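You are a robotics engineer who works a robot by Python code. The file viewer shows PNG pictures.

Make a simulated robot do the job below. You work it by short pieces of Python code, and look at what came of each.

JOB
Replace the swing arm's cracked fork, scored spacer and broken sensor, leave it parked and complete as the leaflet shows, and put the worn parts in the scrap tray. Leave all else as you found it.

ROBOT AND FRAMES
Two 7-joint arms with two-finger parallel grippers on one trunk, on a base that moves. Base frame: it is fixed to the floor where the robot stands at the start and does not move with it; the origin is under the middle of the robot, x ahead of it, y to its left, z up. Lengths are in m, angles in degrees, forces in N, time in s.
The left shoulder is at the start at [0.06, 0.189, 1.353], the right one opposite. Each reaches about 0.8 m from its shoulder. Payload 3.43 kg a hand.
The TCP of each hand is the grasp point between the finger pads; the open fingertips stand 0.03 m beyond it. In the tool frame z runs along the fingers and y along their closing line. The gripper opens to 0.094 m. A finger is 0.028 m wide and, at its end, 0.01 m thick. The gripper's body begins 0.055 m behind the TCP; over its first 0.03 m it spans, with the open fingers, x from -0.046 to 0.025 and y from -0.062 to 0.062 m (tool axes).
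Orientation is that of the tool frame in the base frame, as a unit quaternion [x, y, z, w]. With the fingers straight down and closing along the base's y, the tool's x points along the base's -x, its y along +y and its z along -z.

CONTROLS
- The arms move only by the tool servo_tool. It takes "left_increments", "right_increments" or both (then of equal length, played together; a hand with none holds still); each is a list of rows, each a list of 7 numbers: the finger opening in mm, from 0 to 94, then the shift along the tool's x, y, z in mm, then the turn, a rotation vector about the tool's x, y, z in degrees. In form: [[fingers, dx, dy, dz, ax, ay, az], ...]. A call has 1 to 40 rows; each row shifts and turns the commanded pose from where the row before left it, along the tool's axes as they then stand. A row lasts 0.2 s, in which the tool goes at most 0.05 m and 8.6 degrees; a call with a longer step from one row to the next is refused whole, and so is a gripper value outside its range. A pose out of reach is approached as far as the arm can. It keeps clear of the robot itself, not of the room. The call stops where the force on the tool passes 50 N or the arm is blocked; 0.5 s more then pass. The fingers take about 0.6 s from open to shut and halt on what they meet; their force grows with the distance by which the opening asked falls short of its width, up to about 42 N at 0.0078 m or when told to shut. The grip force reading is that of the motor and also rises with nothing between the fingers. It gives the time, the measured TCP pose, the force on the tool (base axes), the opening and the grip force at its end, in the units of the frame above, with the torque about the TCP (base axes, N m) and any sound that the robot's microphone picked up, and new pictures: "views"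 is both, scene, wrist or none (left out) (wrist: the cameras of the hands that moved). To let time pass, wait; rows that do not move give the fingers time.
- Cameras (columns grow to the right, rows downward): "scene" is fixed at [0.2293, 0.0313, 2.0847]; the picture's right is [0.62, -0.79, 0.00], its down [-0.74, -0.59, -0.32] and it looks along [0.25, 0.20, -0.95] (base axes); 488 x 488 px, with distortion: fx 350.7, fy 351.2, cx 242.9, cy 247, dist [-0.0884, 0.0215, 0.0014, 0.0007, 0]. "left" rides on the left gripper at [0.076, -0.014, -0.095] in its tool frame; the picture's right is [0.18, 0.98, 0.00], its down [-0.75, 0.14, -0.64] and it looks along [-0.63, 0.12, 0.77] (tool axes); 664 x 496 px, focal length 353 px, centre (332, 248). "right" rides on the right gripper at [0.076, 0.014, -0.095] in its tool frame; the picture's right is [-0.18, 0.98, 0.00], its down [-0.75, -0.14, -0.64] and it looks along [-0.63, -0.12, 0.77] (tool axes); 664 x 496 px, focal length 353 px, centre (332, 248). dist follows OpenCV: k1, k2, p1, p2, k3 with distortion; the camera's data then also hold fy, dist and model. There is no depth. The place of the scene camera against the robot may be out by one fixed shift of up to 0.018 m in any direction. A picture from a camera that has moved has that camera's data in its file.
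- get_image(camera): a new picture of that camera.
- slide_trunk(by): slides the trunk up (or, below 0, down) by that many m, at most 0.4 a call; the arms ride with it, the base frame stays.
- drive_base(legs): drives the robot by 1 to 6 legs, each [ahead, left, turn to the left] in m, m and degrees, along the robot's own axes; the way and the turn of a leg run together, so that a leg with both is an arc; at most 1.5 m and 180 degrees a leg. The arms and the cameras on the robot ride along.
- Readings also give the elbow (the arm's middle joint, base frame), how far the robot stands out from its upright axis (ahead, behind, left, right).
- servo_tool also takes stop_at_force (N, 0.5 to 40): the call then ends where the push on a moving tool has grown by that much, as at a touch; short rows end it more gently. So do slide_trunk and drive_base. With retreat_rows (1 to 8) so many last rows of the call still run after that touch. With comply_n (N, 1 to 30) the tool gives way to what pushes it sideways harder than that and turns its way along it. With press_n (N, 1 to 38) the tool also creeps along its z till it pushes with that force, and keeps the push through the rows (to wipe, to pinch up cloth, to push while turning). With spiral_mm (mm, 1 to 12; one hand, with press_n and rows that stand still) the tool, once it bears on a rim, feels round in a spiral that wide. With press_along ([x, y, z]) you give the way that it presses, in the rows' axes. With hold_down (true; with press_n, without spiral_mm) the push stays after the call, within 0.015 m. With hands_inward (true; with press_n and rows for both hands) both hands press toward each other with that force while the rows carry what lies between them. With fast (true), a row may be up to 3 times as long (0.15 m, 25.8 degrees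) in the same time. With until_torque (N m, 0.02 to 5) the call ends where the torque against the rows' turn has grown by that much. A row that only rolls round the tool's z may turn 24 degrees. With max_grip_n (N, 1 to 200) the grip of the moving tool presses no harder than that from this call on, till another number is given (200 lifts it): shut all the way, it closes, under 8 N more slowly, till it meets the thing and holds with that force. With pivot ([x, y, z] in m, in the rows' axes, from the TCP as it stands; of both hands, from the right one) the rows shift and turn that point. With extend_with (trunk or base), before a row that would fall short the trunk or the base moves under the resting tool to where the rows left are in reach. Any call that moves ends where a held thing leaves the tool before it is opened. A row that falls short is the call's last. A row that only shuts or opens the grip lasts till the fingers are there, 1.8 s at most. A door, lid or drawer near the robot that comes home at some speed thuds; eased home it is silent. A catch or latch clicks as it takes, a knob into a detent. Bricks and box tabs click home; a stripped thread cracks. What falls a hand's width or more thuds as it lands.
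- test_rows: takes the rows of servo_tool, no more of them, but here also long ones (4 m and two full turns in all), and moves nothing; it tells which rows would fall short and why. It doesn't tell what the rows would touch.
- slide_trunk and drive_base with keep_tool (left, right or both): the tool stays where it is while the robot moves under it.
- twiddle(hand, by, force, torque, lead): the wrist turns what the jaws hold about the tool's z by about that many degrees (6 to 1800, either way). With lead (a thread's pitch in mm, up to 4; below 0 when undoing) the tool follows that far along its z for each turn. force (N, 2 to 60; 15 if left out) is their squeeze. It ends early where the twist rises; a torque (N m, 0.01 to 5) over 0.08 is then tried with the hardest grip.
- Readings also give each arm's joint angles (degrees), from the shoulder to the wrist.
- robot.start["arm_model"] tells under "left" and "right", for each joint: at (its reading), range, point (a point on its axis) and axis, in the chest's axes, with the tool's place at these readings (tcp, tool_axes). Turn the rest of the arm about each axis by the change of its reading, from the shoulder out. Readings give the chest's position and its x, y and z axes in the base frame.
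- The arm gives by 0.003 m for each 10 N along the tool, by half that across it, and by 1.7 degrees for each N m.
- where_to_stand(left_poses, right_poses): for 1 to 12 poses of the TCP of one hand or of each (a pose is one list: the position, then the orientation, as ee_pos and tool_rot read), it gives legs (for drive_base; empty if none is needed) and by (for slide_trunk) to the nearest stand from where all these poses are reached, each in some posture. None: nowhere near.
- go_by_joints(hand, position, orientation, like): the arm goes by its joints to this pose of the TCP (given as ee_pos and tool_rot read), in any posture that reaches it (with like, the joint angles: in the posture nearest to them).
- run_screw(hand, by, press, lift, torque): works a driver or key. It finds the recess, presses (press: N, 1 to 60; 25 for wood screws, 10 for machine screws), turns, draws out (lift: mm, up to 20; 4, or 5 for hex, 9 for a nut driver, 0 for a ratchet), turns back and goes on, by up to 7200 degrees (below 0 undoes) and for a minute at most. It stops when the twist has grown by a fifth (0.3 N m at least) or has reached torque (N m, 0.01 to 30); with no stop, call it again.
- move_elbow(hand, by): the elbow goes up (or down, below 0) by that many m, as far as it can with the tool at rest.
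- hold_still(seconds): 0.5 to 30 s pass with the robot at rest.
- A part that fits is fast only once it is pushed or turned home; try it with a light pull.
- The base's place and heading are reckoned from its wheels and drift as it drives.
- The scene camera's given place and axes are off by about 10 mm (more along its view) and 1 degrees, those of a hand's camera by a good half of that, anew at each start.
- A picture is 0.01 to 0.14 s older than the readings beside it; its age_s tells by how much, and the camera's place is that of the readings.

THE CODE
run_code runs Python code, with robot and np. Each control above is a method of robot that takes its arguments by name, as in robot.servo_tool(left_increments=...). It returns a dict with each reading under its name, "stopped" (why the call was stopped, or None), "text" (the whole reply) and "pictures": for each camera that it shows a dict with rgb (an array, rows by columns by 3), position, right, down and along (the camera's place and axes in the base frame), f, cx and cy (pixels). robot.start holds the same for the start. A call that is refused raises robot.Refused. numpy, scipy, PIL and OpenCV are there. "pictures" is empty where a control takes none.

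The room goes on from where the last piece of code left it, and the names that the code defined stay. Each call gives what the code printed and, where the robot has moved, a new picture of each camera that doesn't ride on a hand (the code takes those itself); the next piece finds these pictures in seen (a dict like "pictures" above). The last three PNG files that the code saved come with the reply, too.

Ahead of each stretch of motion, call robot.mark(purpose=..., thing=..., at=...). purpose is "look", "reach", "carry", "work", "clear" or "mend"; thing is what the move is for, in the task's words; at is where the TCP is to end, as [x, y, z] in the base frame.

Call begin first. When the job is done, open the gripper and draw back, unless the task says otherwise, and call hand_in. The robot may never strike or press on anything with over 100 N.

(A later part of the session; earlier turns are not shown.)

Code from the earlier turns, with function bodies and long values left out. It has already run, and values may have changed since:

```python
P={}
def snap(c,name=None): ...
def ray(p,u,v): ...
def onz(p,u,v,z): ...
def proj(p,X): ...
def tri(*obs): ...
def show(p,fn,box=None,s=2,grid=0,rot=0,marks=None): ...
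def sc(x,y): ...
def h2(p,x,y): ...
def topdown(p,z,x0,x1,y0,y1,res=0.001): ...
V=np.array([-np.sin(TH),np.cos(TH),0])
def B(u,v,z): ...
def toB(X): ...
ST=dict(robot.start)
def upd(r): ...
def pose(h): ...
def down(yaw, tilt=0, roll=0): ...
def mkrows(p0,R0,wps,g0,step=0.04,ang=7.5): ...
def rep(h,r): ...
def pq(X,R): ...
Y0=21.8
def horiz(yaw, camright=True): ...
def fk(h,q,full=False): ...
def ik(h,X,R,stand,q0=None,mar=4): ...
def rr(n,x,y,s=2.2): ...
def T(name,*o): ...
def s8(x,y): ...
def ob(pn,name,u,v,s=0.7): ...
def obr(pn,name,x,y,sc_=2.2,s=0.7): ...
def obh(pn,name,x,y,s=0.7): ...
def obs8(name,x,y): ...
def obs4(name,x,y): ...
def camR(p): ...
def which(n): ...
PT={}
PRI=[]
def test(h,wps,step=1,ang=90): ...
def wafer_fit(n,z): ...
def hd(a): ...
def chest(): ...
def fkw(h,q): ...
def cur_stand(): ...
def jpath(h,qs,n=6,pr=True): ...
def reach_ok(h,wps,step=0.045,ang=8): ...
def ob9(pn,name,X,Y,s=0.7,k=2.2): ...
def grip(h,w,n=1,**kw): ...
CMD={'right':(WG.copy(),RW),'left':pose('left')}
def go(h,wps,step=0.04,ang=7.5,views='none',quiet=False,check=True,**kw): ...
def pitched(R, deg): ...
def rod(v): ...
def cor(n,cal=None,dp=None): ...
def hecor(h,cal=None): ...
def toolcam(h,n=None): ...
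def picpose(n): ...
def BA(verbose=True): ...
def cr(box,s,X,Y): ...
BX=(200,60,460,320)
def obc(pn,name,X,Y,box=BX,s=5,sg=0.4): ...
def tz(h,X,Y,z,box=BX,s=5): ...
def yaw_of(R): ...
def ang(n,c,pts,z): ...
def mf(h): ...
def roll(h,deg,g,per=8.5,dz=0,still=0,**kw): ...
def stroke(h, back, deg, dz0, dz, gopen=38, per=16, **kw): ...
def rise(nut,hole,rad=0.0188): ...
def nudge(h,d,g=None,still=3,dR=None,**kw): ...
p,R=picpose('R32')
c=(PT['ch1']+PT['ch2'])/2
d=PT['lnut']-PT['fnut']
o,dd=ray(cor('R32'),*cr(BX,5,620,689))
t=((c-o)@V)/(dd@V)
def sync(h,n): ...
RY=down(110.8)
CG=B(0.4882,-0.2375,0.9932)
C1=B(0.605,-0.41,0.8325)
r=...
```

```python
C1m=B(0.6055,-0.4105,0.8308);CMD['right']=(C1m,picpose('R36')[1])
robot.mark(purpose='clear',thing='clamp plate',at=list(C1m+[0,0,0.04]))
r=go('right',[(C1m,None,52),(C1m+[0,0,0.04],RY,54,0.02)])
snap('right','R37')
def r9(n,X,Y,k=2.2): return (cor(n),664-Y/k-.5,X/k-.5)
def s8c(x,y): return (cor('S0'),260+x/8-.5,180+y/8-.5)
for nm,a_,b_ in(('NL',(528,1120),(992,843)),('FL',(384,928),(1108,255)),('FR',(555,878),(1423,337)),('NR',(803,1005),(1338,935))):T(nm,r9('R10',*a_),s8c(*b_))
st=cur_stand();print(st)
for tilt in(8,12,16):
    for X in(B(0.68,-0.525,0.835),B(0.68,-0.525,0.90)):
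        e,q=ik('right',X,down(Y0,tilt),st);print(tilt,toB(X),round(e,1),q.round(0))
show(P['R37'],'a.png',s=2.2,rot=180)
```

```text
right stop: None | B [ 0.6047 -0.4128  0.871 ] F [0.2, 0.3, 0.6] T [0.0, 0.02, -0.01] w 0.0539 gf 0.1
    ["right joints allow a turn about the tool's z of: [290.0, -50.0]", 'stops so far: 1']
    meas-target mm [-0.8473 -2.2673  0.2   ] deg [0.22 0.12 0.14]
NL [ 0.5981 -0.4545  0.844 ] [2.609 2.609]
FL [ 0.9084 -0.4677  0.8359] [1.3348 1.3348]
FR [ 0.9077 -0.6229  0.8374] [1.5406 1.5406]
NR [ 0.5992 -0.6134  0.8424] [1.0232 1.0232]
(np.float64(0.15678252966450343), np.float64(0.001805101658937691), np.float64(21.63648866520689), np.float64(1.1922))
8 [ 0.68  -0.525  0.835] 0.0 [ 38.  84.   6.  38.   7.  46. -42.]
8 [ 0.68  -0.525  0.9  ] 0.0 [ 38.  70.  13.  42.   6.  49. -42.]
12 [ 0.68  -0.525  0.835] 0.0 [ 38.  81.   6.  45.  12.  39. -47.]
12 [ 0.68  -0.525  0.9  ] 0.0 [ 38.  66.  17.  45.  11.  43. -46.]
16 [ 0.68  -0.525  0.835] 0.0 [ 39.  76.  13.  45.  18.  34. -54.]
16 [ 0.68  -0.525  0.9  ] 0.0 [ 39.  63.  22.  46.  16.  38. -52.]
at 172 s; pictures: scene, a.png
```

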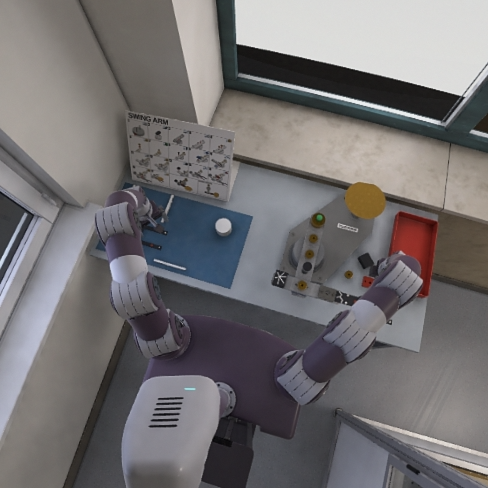

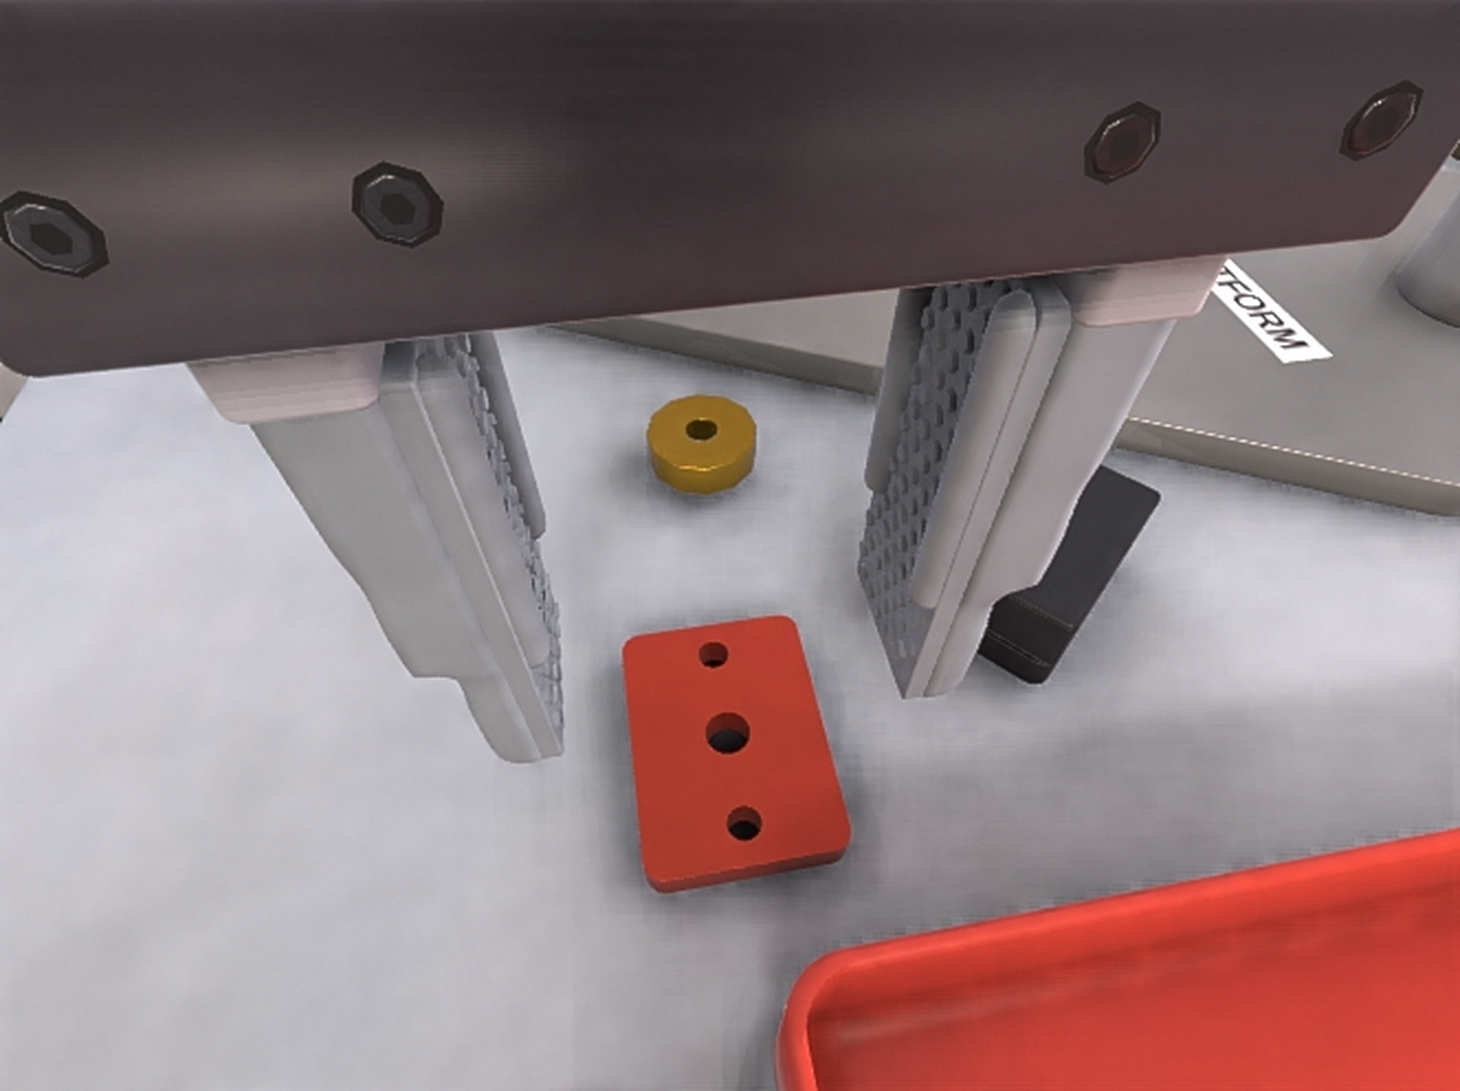

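```python
RF=down(-69.2,10)
FG=B(0.4885,-0.2405,0.9578)-RF.apply([0,0,0.03])
robot.mark(purpose='reach',thing='cracked fork',at=list(FG))
r=go('right',[(B(0.605,-0.40,0.93),down(103),54),(B(0.59,-0.36,1.0),down(55),54),(B(0.54,-0.29,1.035),down(-10,4),54),(FG+[0,0,0.035],RF,54)],ang=8.4)
show(snap('right','R38'),'a.png',s=2.2,rot=180);show(P['R38'],'b.png',BX,s=5,rot=180);print(toB(picpose('R38')[0]),ST['right_joint angles'])
```

```text
right stop: None | B [ 0.4886 -0.2367  1.0226] F [0.3, -0.5, -0.2] T [-0.03, -0.01, -0.07] w 0.0539 gf 0.1
    ["right joints allow a turn about the tool's z of: [60.0, -280.0]", 'stops so far: 1']
    meas-target mm [-0.0392 -1.3653  0.2558] deg [ 0.03 -0.07 -0.18]
[ 0.4885 -0.2356  1.0225] [2.7, 5.2, 30.3, 121.0, -24.0, 25.0, 110.3]
at 177 s; pictures: scene, a.png, b.png
```

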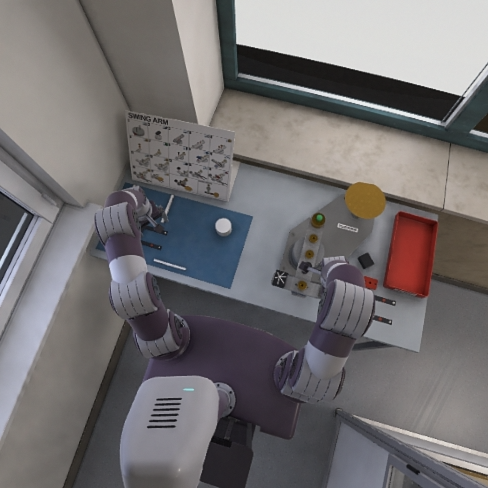

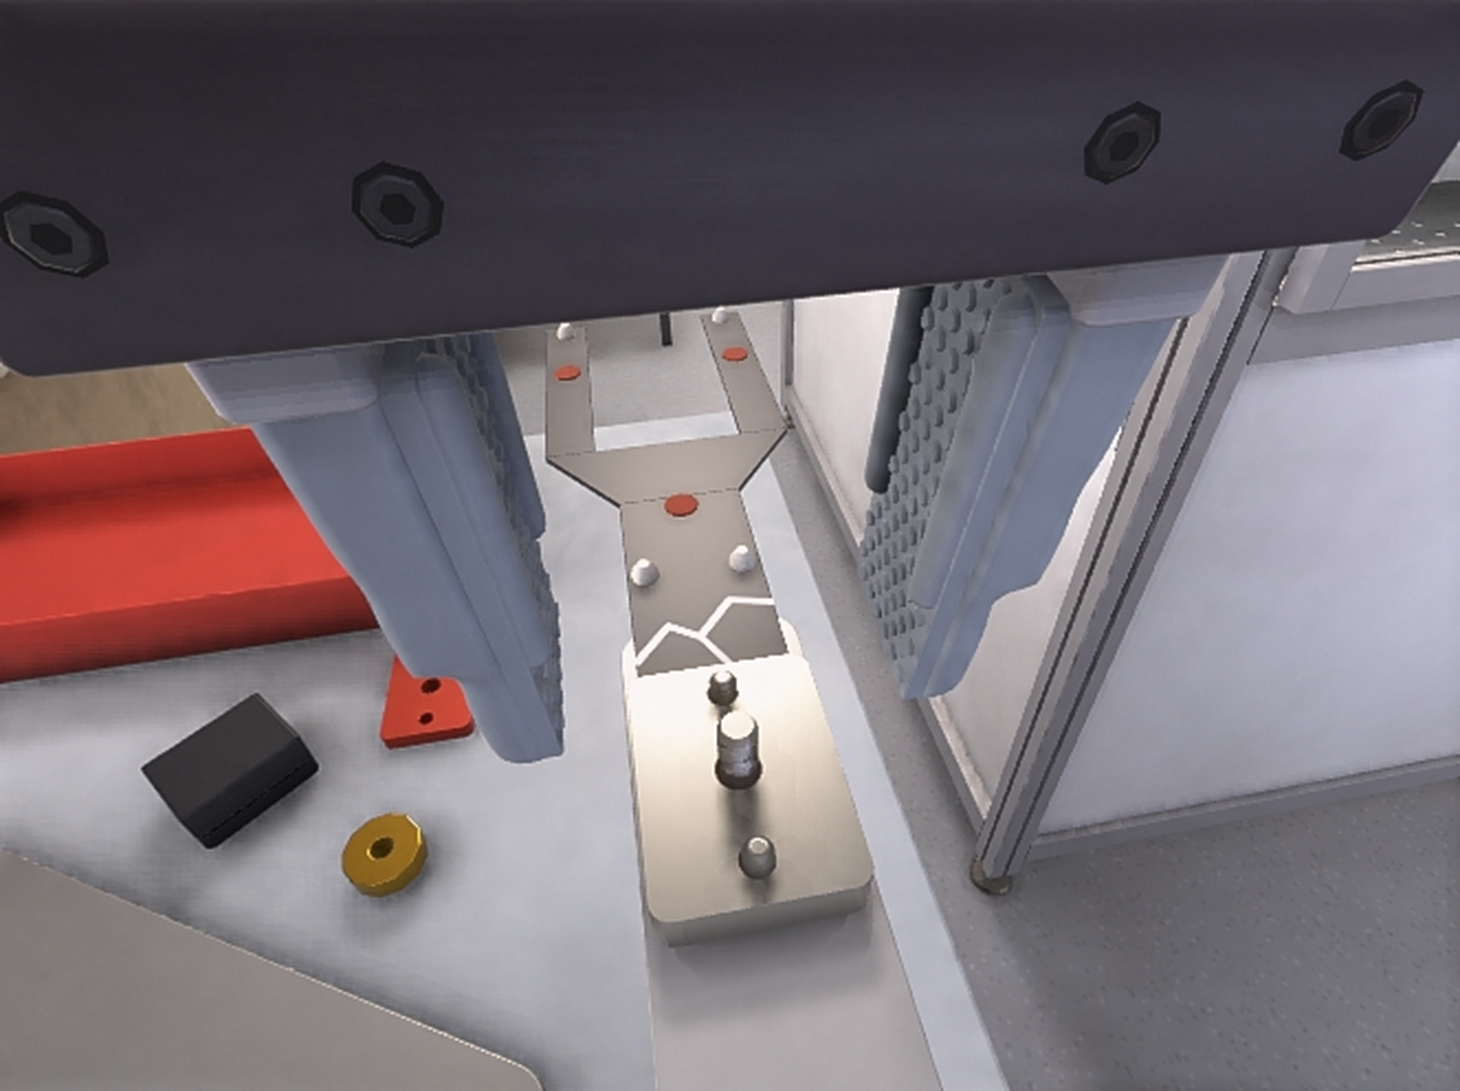

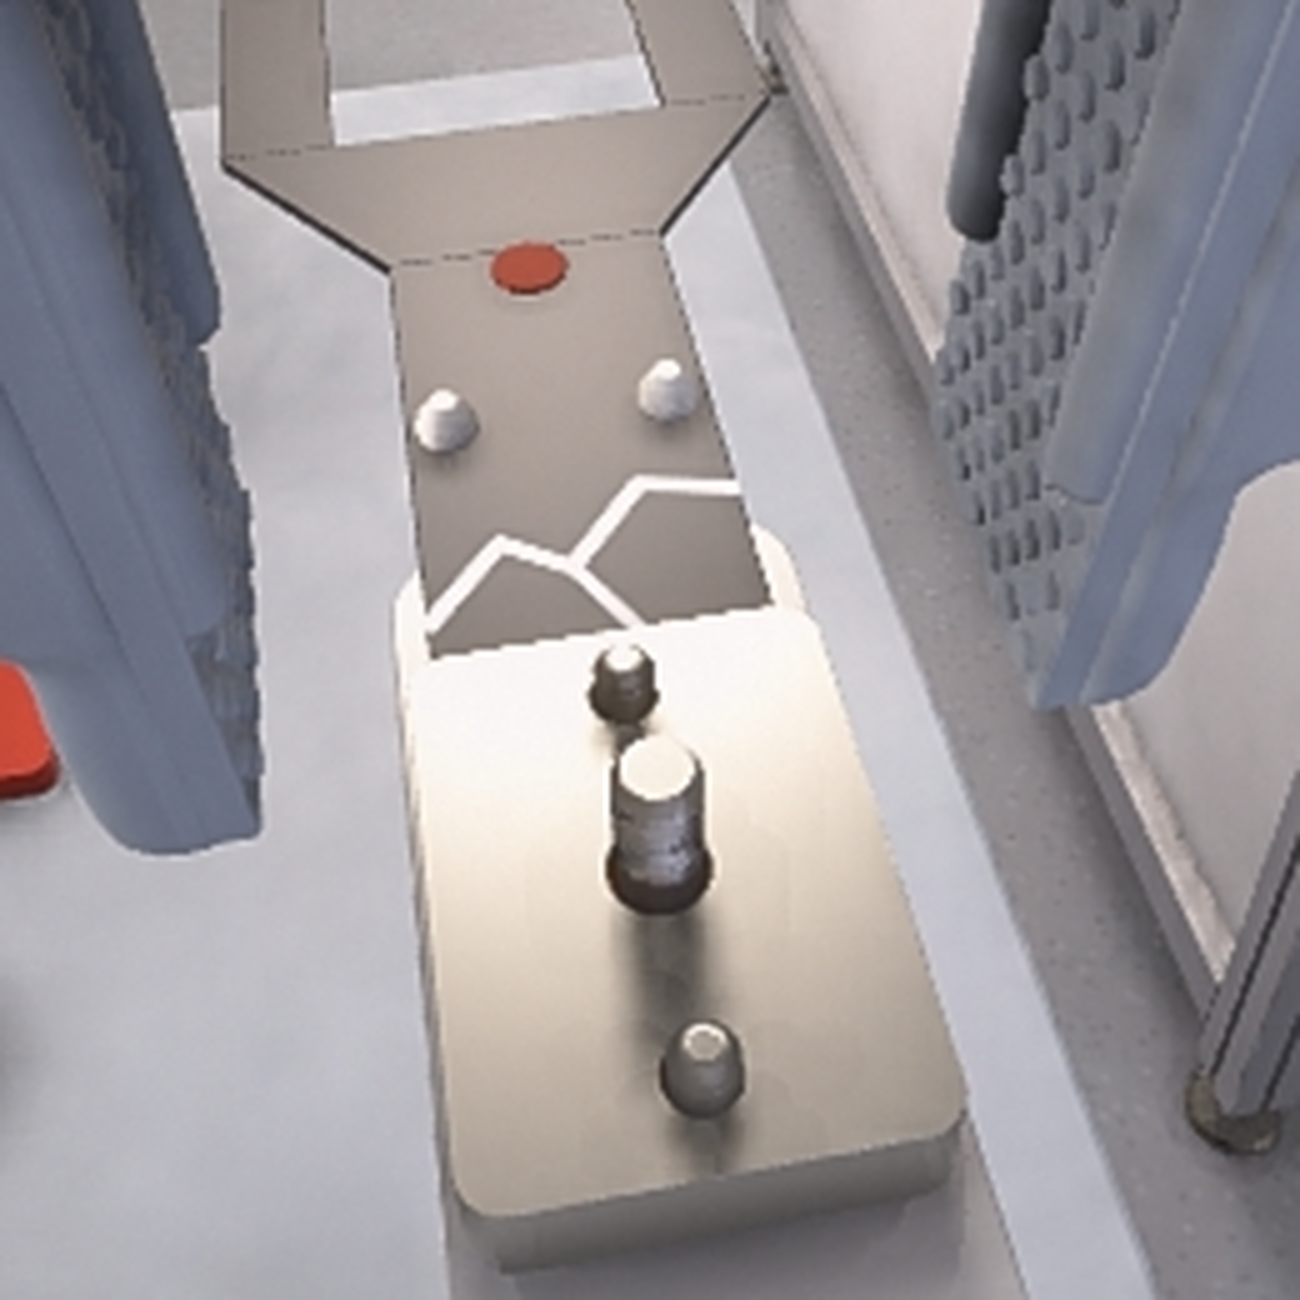

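```python
obc('R38','fstud',658,767,sg=.5);obc('R33','fstud',641,505,sg=.5);obc('R33','ch1',600,361);obc('R33','ch2',692,804);obc('R33','lh2',537,118);obc('R33','sFR',1146,951,sg=.7);obc('R33','crk',792,1229,sg=.7)
obc('R38','crk',572,565,sg=.7);obc('R38','fd2',623,658);obc('R38','fd1',704,1041);obc('R33','fd1',599,371,sg=.6);obc('R33','fd2',689,812,sg=.6)
obc('R38','oredN',529,267,sg=.6);ob9('R10','oredN',130,1118);obr('R38','oredB',567,372);ob9('R10','oredB',479,950);obr('R38','oredF',735,354);ob9('R10','oredF',576,1041)
obr('R38','n1',381,849);obr('R31','n1',712,724);obr('R37','n1',701,429)
obr('R38','cb2',430,686);obr('R37','cb2',727,733);obr('R38','cb1',426,718);obr('R37','cb1',713,654);obr('R36','cb1',705,547);obr('R36','cb2',722,636);obr('R36','cb3',743,742);obr('R37','cb3',744,823)
BA()
for n in('fstud','fd1','fd2','oredN','oredB','oredF','opinTF','opinTB','n1','cb1','cb2','cb3','lh2','crk'):print(n,toB(PT[n]))
for xy in((623,693),(660,871),(703,1073)):print(toB(onz(cor('R38'),*cr(BX,5,*xy),0.962)))
p,R=picpose('R38');print(toB(p),(R*RF.inv()).as_rotvec(degrees=True))
```

```text
cost 57.4 574 bad [('R17', 'ch2', array([ 1.8, -0.1]))]
left [ 0.0036 -0.0485 -1.3601] [ 0.5002  0.1733 -0.0433]
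right [-2.0431  0.4725 11.2032] [ 0.8868  0.4653 -0.357 ]
scene [ -8.1561   4.2978 -10.379 ] [-0.5844 -0.7457  0.9163]
odo [ 0.0016  0.0001 -0.0012] [-0.      0.0007 -0.0022] {'s1': array([ 0.0244,  0.0395, -0.065 ]), 's2': array([ 0.0242,  0.0218, -0.0649]), 't1': array([0.0137, 0.0478, 0.028 ]), 't2': array([-0.0136,  0.0476,  0.0277])}
fstud [ 0.4875 -0.2375  0.9782]
fd1 [ 0.4879 -0.2185  0.9696]
fd2 [ 0.4871 -0.2565  0.9691]
oredN [ 0.4857 -0.3318  0.957 ]
oredB [ 0.5158 -0.4223  0.9565]
oredF [ 0.4521 -0.4212  0.9561]
opinTF [ 0.4513 -0.4542  0.959 ]
opinTB [ 0.5149 -0.455   0.9598]
n1 [ 0.6139 -0.3265  0.8163]
cb1 [ 0.6053 -0.3918  0.81  ]
cb2 [ 0.6049 -0.4106  0.8098]
cb3 [ 0.6047 -0.4285  0.8077]
lh2 [ 0.4888 -0.1731  0.9549]
crk [ 0.4887 -0.2802  0.9564]
[ 0.487  -0.2581  0.962 ]
[ 0.4874 -0.2384  0.962 ]
[ 0.4878 -0.2199  0.962 ]
[ 0.489  -0.2359  1.0229] [-0.0615 -0.1036 -0.2054]
at 177 s; pictures: none, as the robot has not moved
```

```python
sync('right','R38')
RF=down(-69.3,10);FG=B(0.4875,-0.2405,0.9580)-RF.apply([0,0,0.03])
r=go('right',[(FG+[0,0,0.012],RF,52,0.02),(FG,RF,52,0.006)])
r=grip('right',0)
show(snap('right','R39'),'a.png',BX,s=4,rot=180)
TG=B(0.652,-0.548,0.8035+0.0045)
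robot.mark(purpose='carry',thing='cracked fork',at=list(TG+[0,0,0.03]))
r=go('right',[(FG+[0,0,0.032],RF,0)],step=0.004,stop_at_force=7)
show(snap('right','R40'),'b.png',s=2.2,rot=180)
```

```text
right stop: None | B [ 0.4853 -0.2347  0.9871] F [0.3, 0.4, -0.1] T [0.02, -0.02, 0.02] w 0.0515 gf 0.0
    ["right joints allow a turn about the tool's z of: [60.0, -300.0]", 'stops so far: 1']
    meas-target mm [-2.2609  0.566  -0.4442] deg [-0.01  0.12  0.31]
right stop: None | B [ 0.4868 -0.2346  0.9868] F [0.0, 0.3, 0.1] T [0.03, 0.02, 0.01] w 0.0394 gf 42.3
    ["right joints allow a turn about the tool's z of: [60.0, -300.0]", 'stops so far: 1']
right stop: None | B [ 0.4874 -0.2345  1.0197] F [-1.0, 0.2, -1.7] T [0.04, 0.03, 0.02] w 0.0394 gf 41.9
    ["right joints allow a turn about the tool's z of: [60.0, -290.0]", 'stops so far: 1']
    meas-target mm [-0.2183  0.826   0.1558] deg [0.05 0.23 0.47]
at 182 s; pictures: scene, a.png, b.png
```

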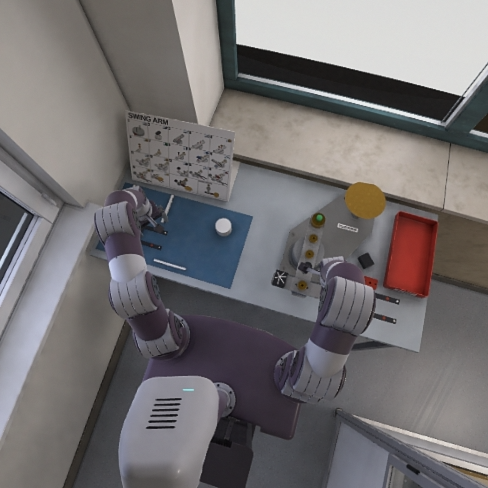

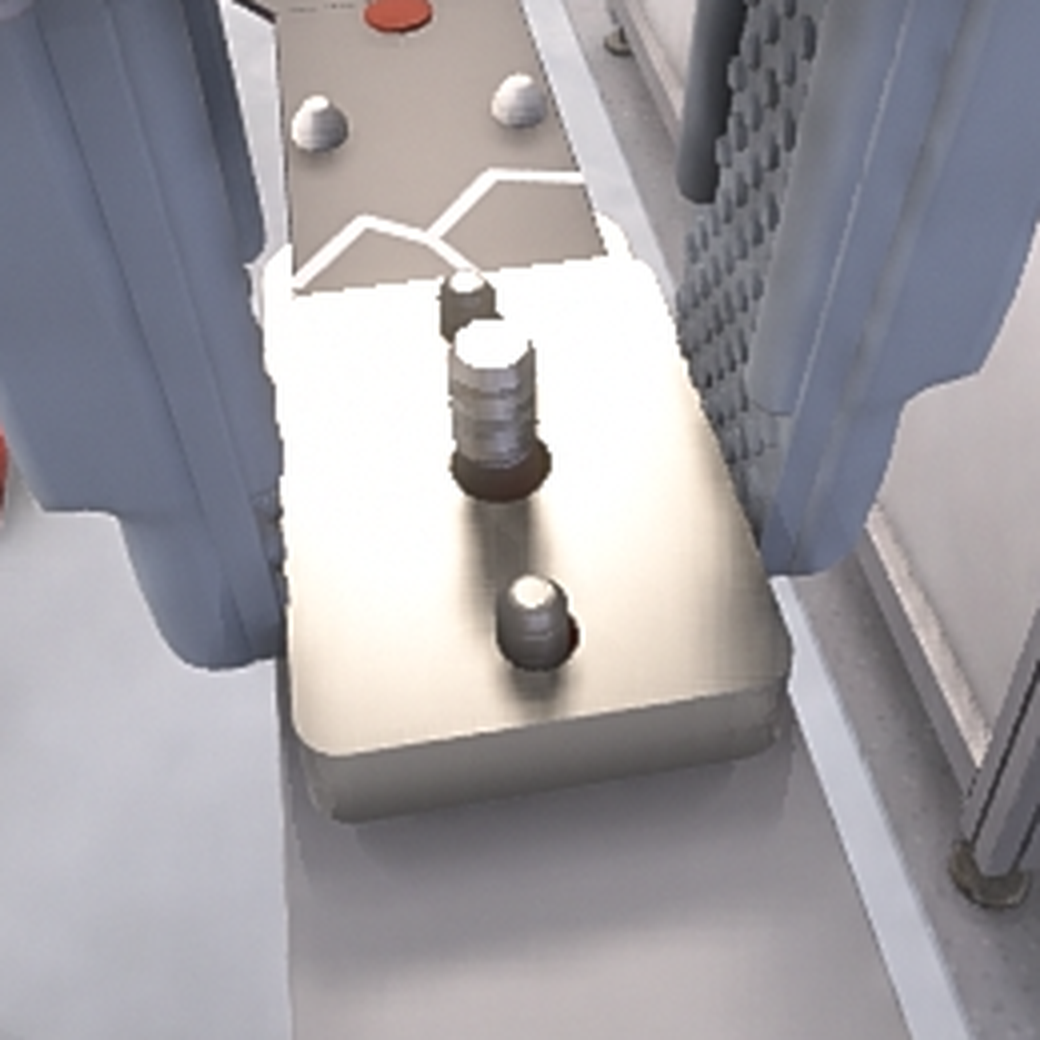

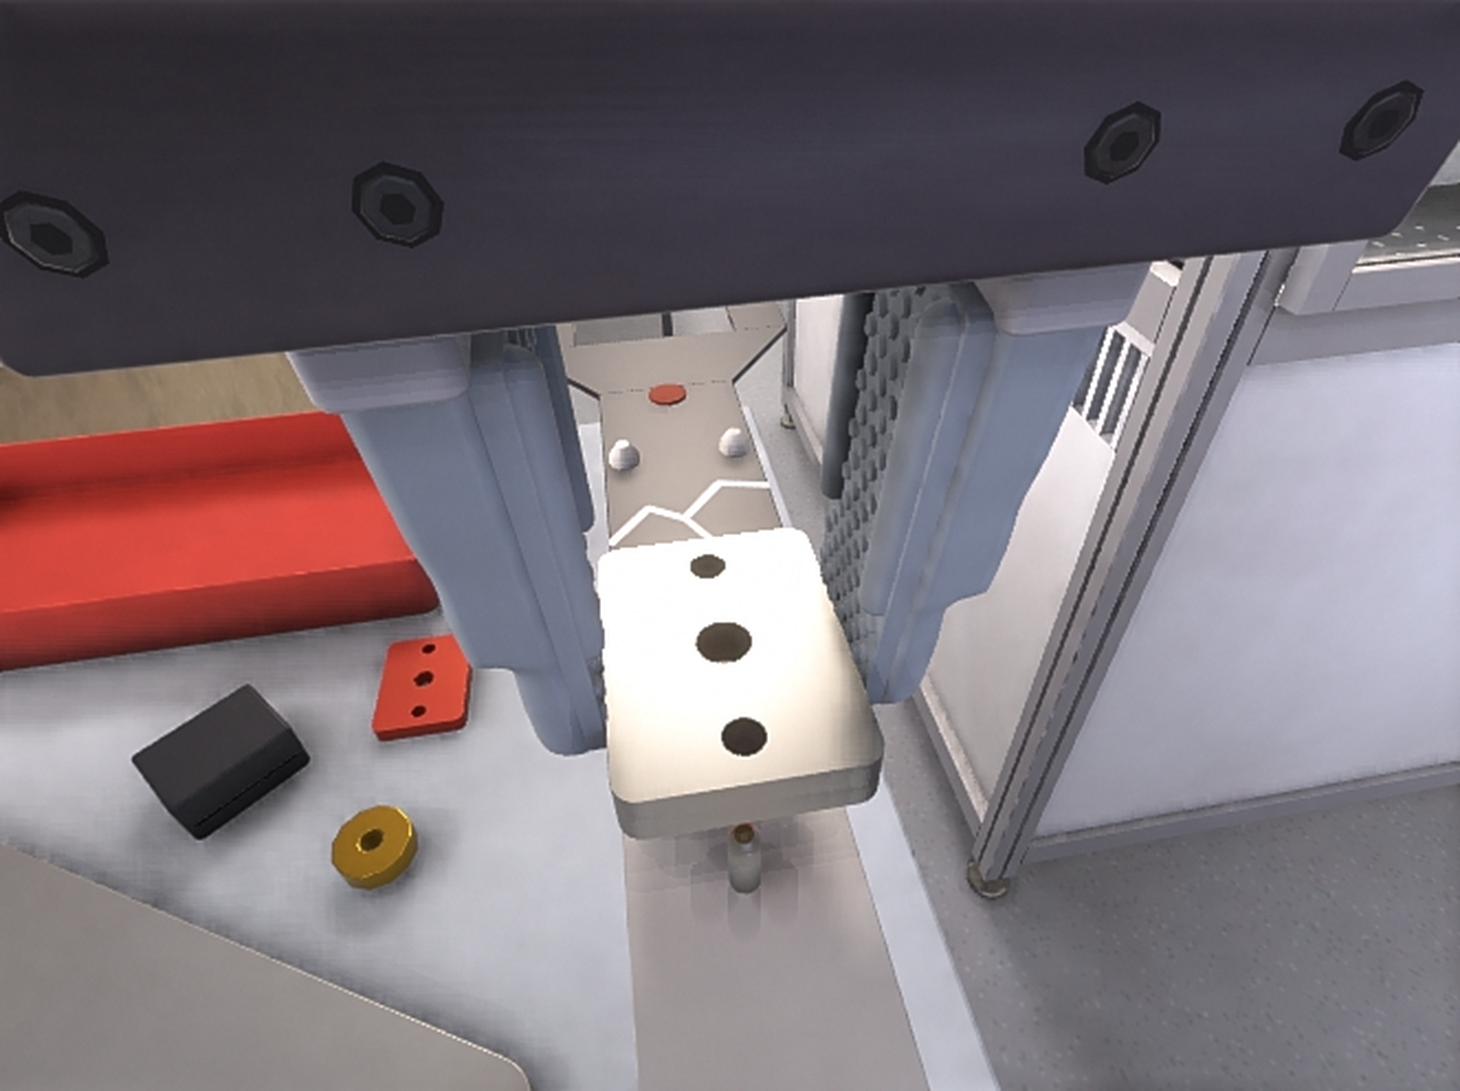

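```python
RT=down(19.8,10);TGt=TG-RT.apply([0,0,0.03])
r=go('right',[(B(0.56,-0.40,1.015),down(-25,10),0),(B(0.635,-0.52,0.96),RT,0),(TGt+[0,0,0.065],RT,0)],ang=6)
show(snap('right','R41'),'a.png',s=2.2,rot=180);show(snap('scene','S5'),'b.png',(340,190,460,320),8)
```

```text
right stop: None | B [ 0.649  -0.5446  0.9004] F [-0.6, -0.2, -2.6] T [-0.03, 0.07, -0.02] w 0.0394 gf 41.8
    ["right joints allow a turn about the tool's z of: [220.0, -120.0]", 'stops so far: 1']
    meas-target mm [ 2.1877  3.264  -2.1442] deg [-0.01  0.09 -0.02]
at 186 s; pictures: scene, a.png, b.png
```

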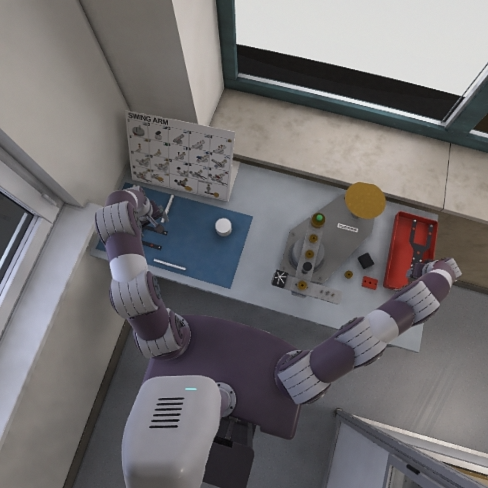

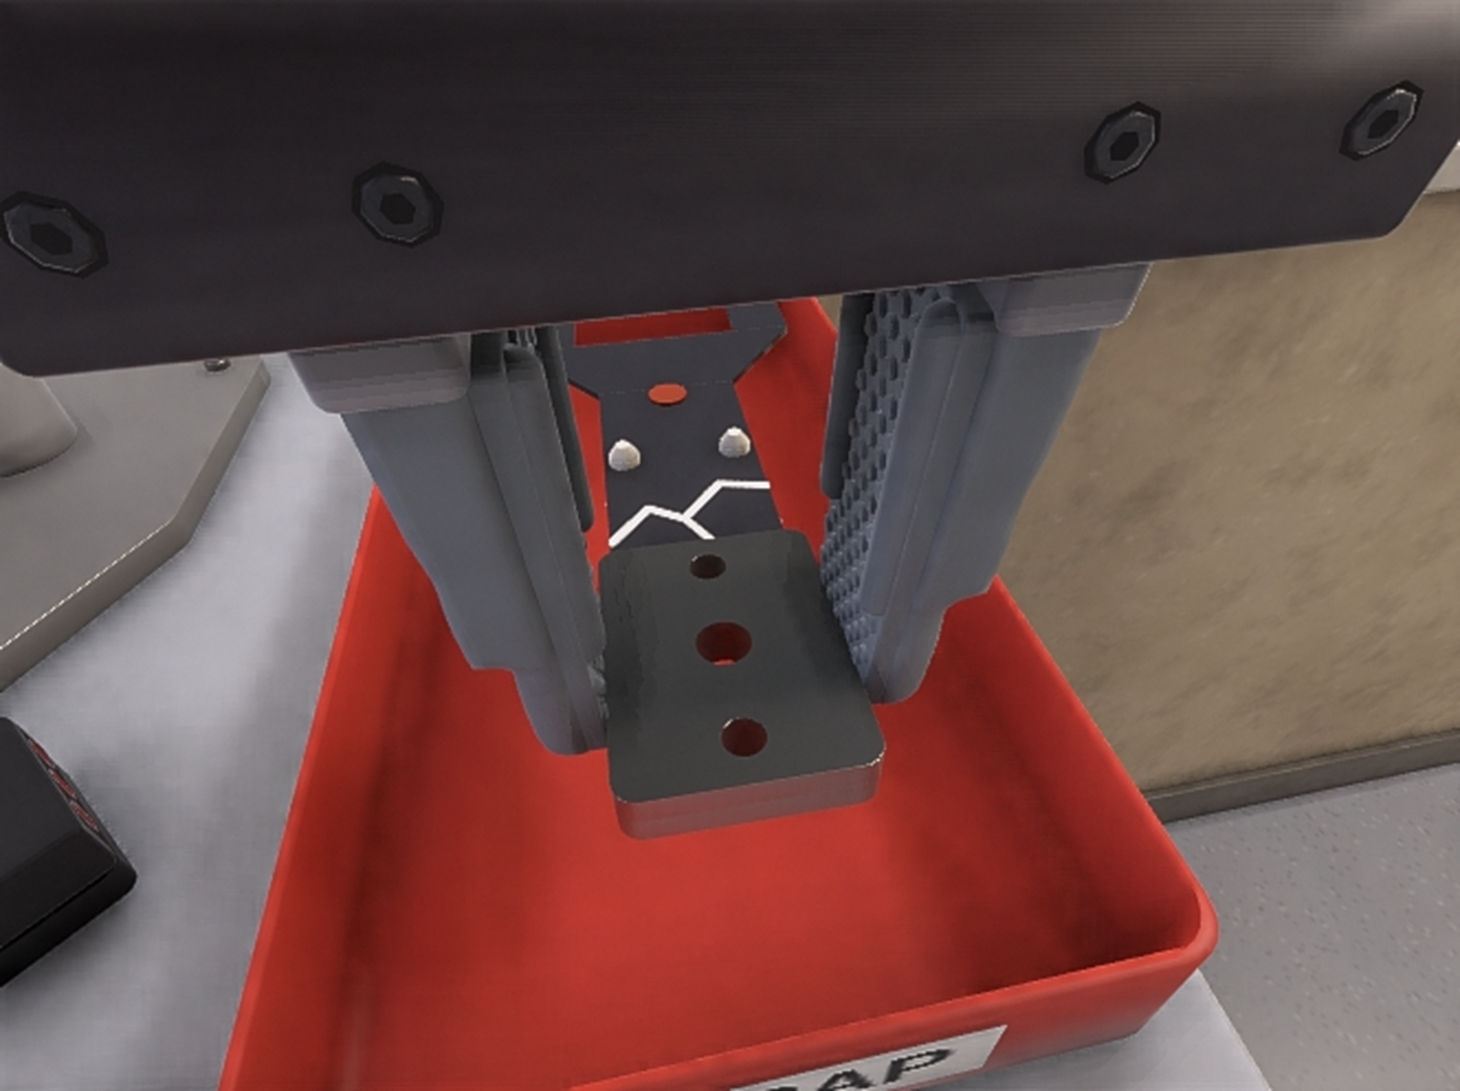

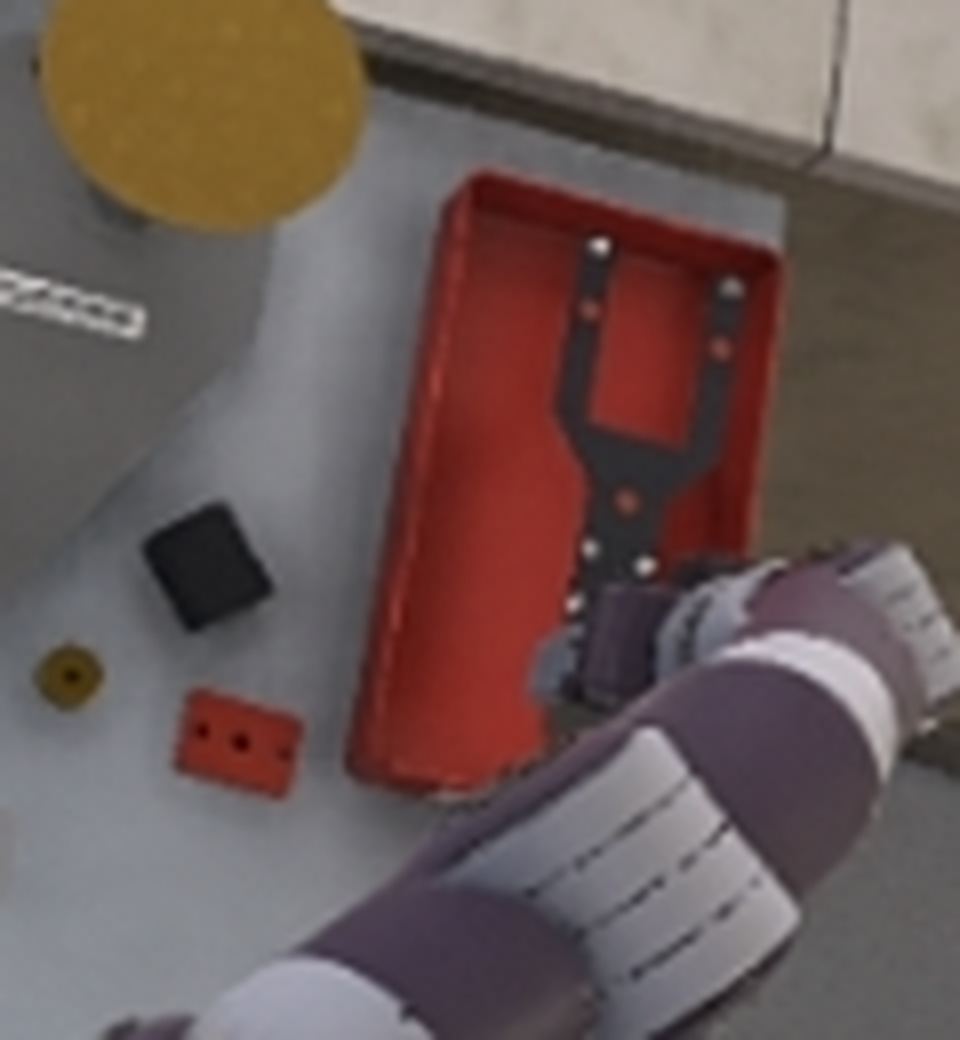

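```python
TGt=TGt+B(-0.005,0,0)
r=go('right',[(TGt+[0,0,0.012],RT,0)],step=0.02)
r=go('right',[(TGt-[0,0,0.008],RT,0)],step=0.004,stop_at_force=3)
p,R=CMD['right']
robot.mark(purpose='clear',thing='cracked fork',at=list(p+[0,0,0.07]))
r=go('right',[(p,None,54),(p+B(-0.008,0,0.07),None,60,0.025)])
show(snap('right','R42'),'a.png',s=2.2,rot=180)
show(P['R41'],'b.png',(560,30,664,200),6,rot=180)
show(P['R3'],'c.png',(570,170,664,270),8,rot=180)
```

```text
right stop: None | B [ 0.6437 -0.5452  0.849 ] F [-0.5, -0.7, -2.3] T [-0.03, 0.08, -0.02] w 0.0394 gf 41.9
    ["right joints allow a turn about the tool's z of: [220.0, -120.0]", 'stops so far: 1']
    meas-target mm [ 1.8583  2.5954 -0.5442] deg [-0.13  0.08 -0.05]
right stop: stopped in row 5 (right hand): the force on the tool changed by as much as was asked; the commanded pose now lies on the row's line, as far along as the tool got | B [ 0.6432 -0.5467  0.8372] F [0.4, 0.0, -1.2] T [-0.03, 0.06, 0.01] w 0.0394 gf 41.4
    ["right joints allow a turn about the tool's z of: [220.0, -120.0]", 'stops so far: 1', "stopped in row 5 (right hand): the force on the tool changed by as much as was asked; the commanded pose now lies on the row's line, as far along as the tool got"]
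    meas-target mm [1.357  1.0727 7.6558] deg [-0.06 -0.38  0.07]
right stop: None | B [ 0.636  -0.5486  0.9076] F [0.3, -0.1, -0.5] T [0.01, -0.01, -0.01] w 0.0604 gf 0.2
    ["right joints allow a turn about the tool's z of: [220.0, -120.0]", 'stops so far: 1']
    meas-target mm [ 0.8879 -1.8943  0.4   ] deg [0.17 0.38 0.03]
at 190 s; pictures: scene, a.png, b.png, c.png
```

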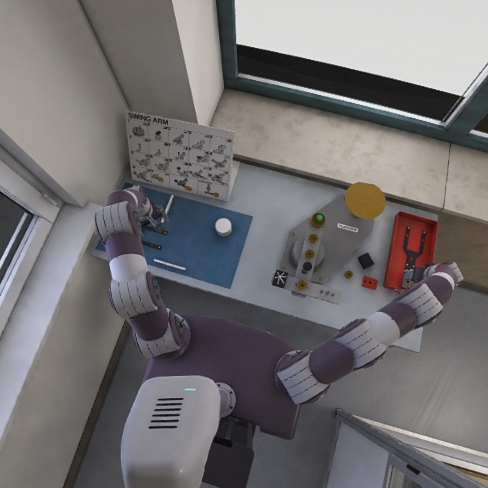

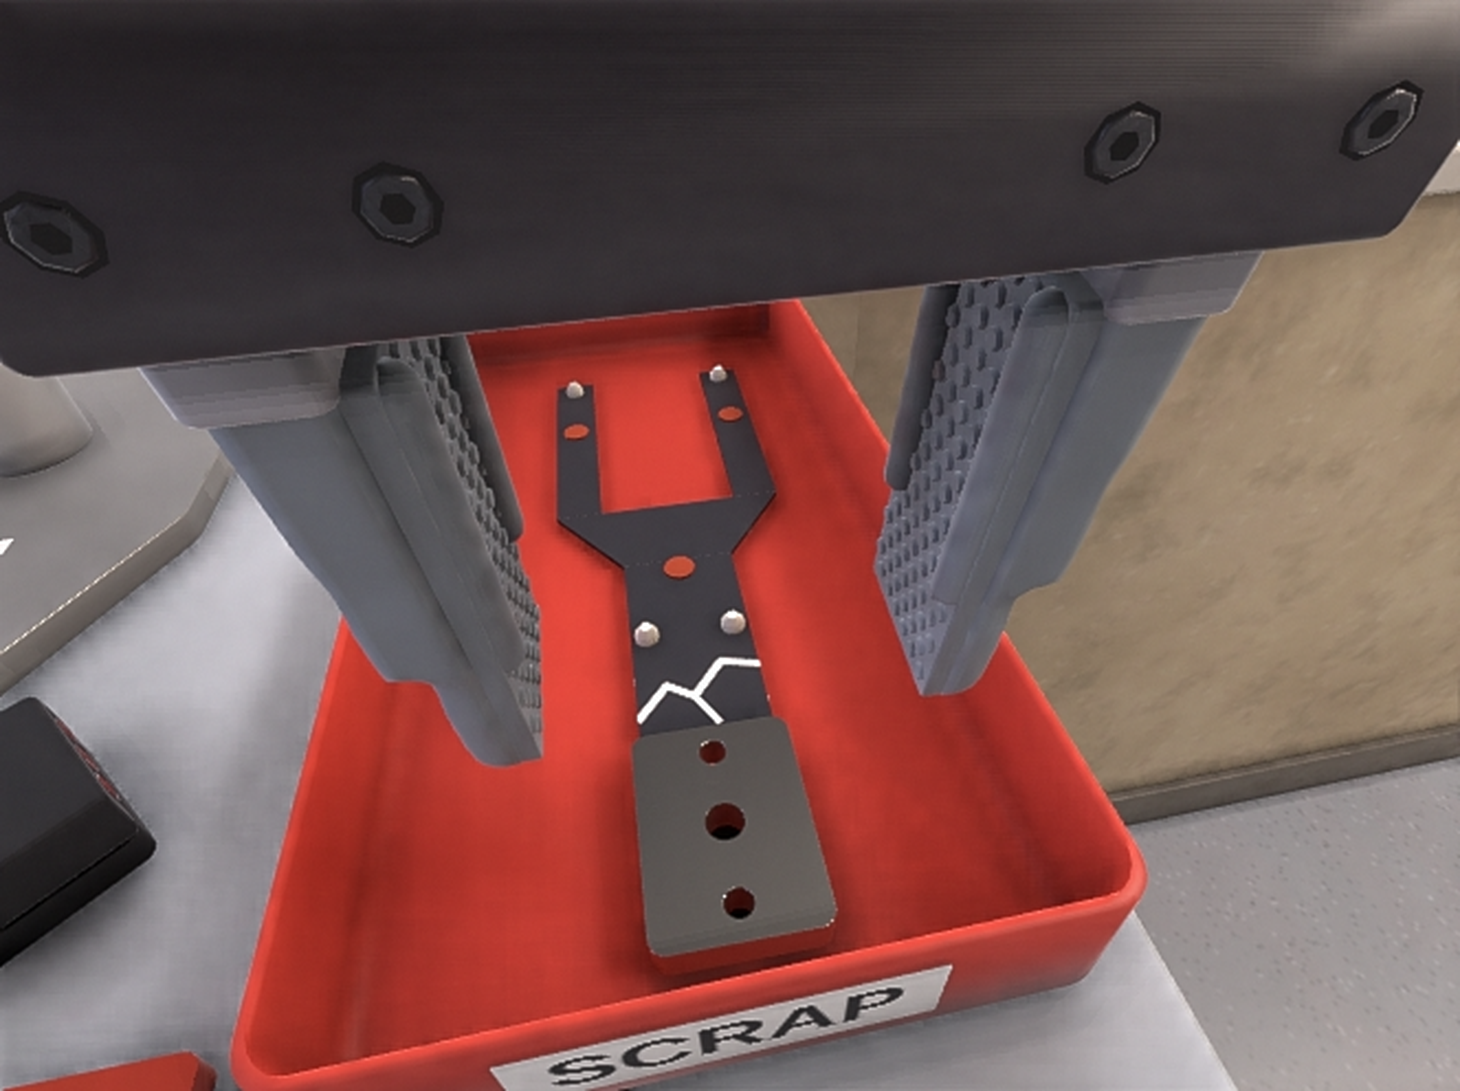

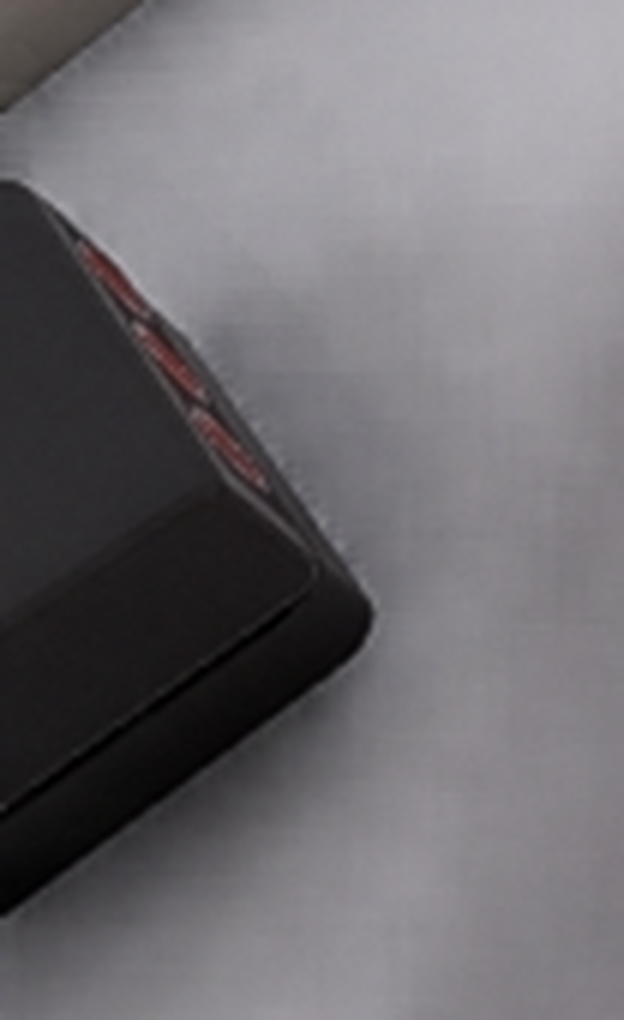

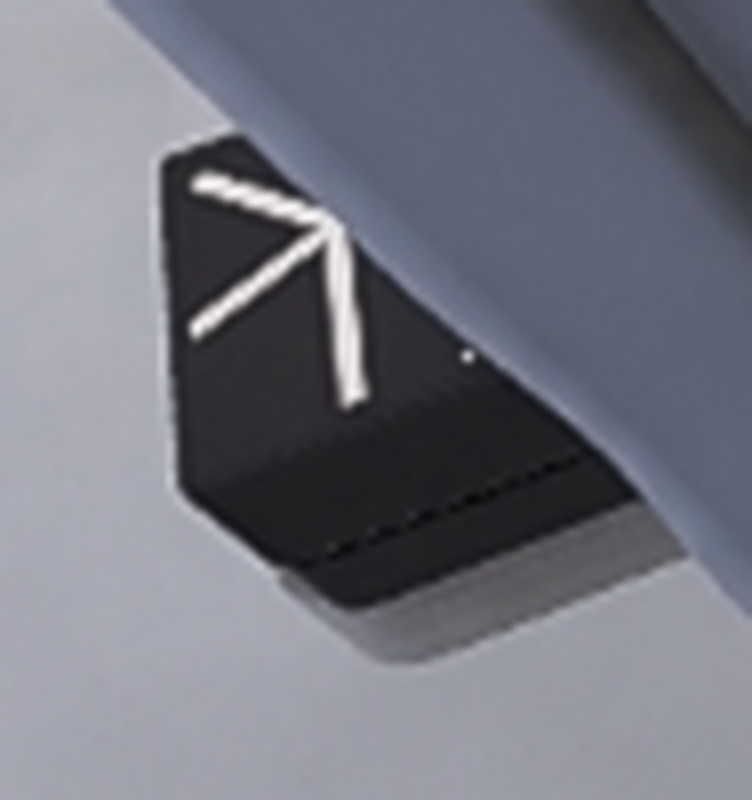

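```python
RL=down(-69.3)
SH=B(0.4915,-0.072,1.045)
robot.mark(purpose='reach',thing='broken sensor',at=list(B(0.4915,-0.078,0.995)))
r=go('right',[(B(0.60,-0.48,0.99),down(5,8),62),(B(0.53,-0.30,1.05),down(-35,3),64),(SH,RL,66)],ang=8)
show(snap('right','R43'),'a.png',s=2.2,rot=180);show(P['R43'],'b.png',(200,20,460,280),s=5,rot=180);print(toB(picpose('R43')[0]),ST['right_joint angles'])
```

```text
right stop: None | B [ 0.4891 -0.0731  1.0483] F [0.5, 0.3, 0.0] T [-0.02, -0.02, 0.02] w 0.0665 gf 0.1
    ["right joints allow a turn about the tool's z of: [60.0, -280.0]", 'stops so far: 1']
    meas-target mm [-2.3581 -1.0777  3.3   ] deg [0.07 0.51 0.08]
[ 0.4879 -0.0728  1.0494] [-22.5, 9.2, 20.6, 120.8, 0.9, 29.7, 112.6]
at 193 s; pictures: scene, a.png, b.png
```

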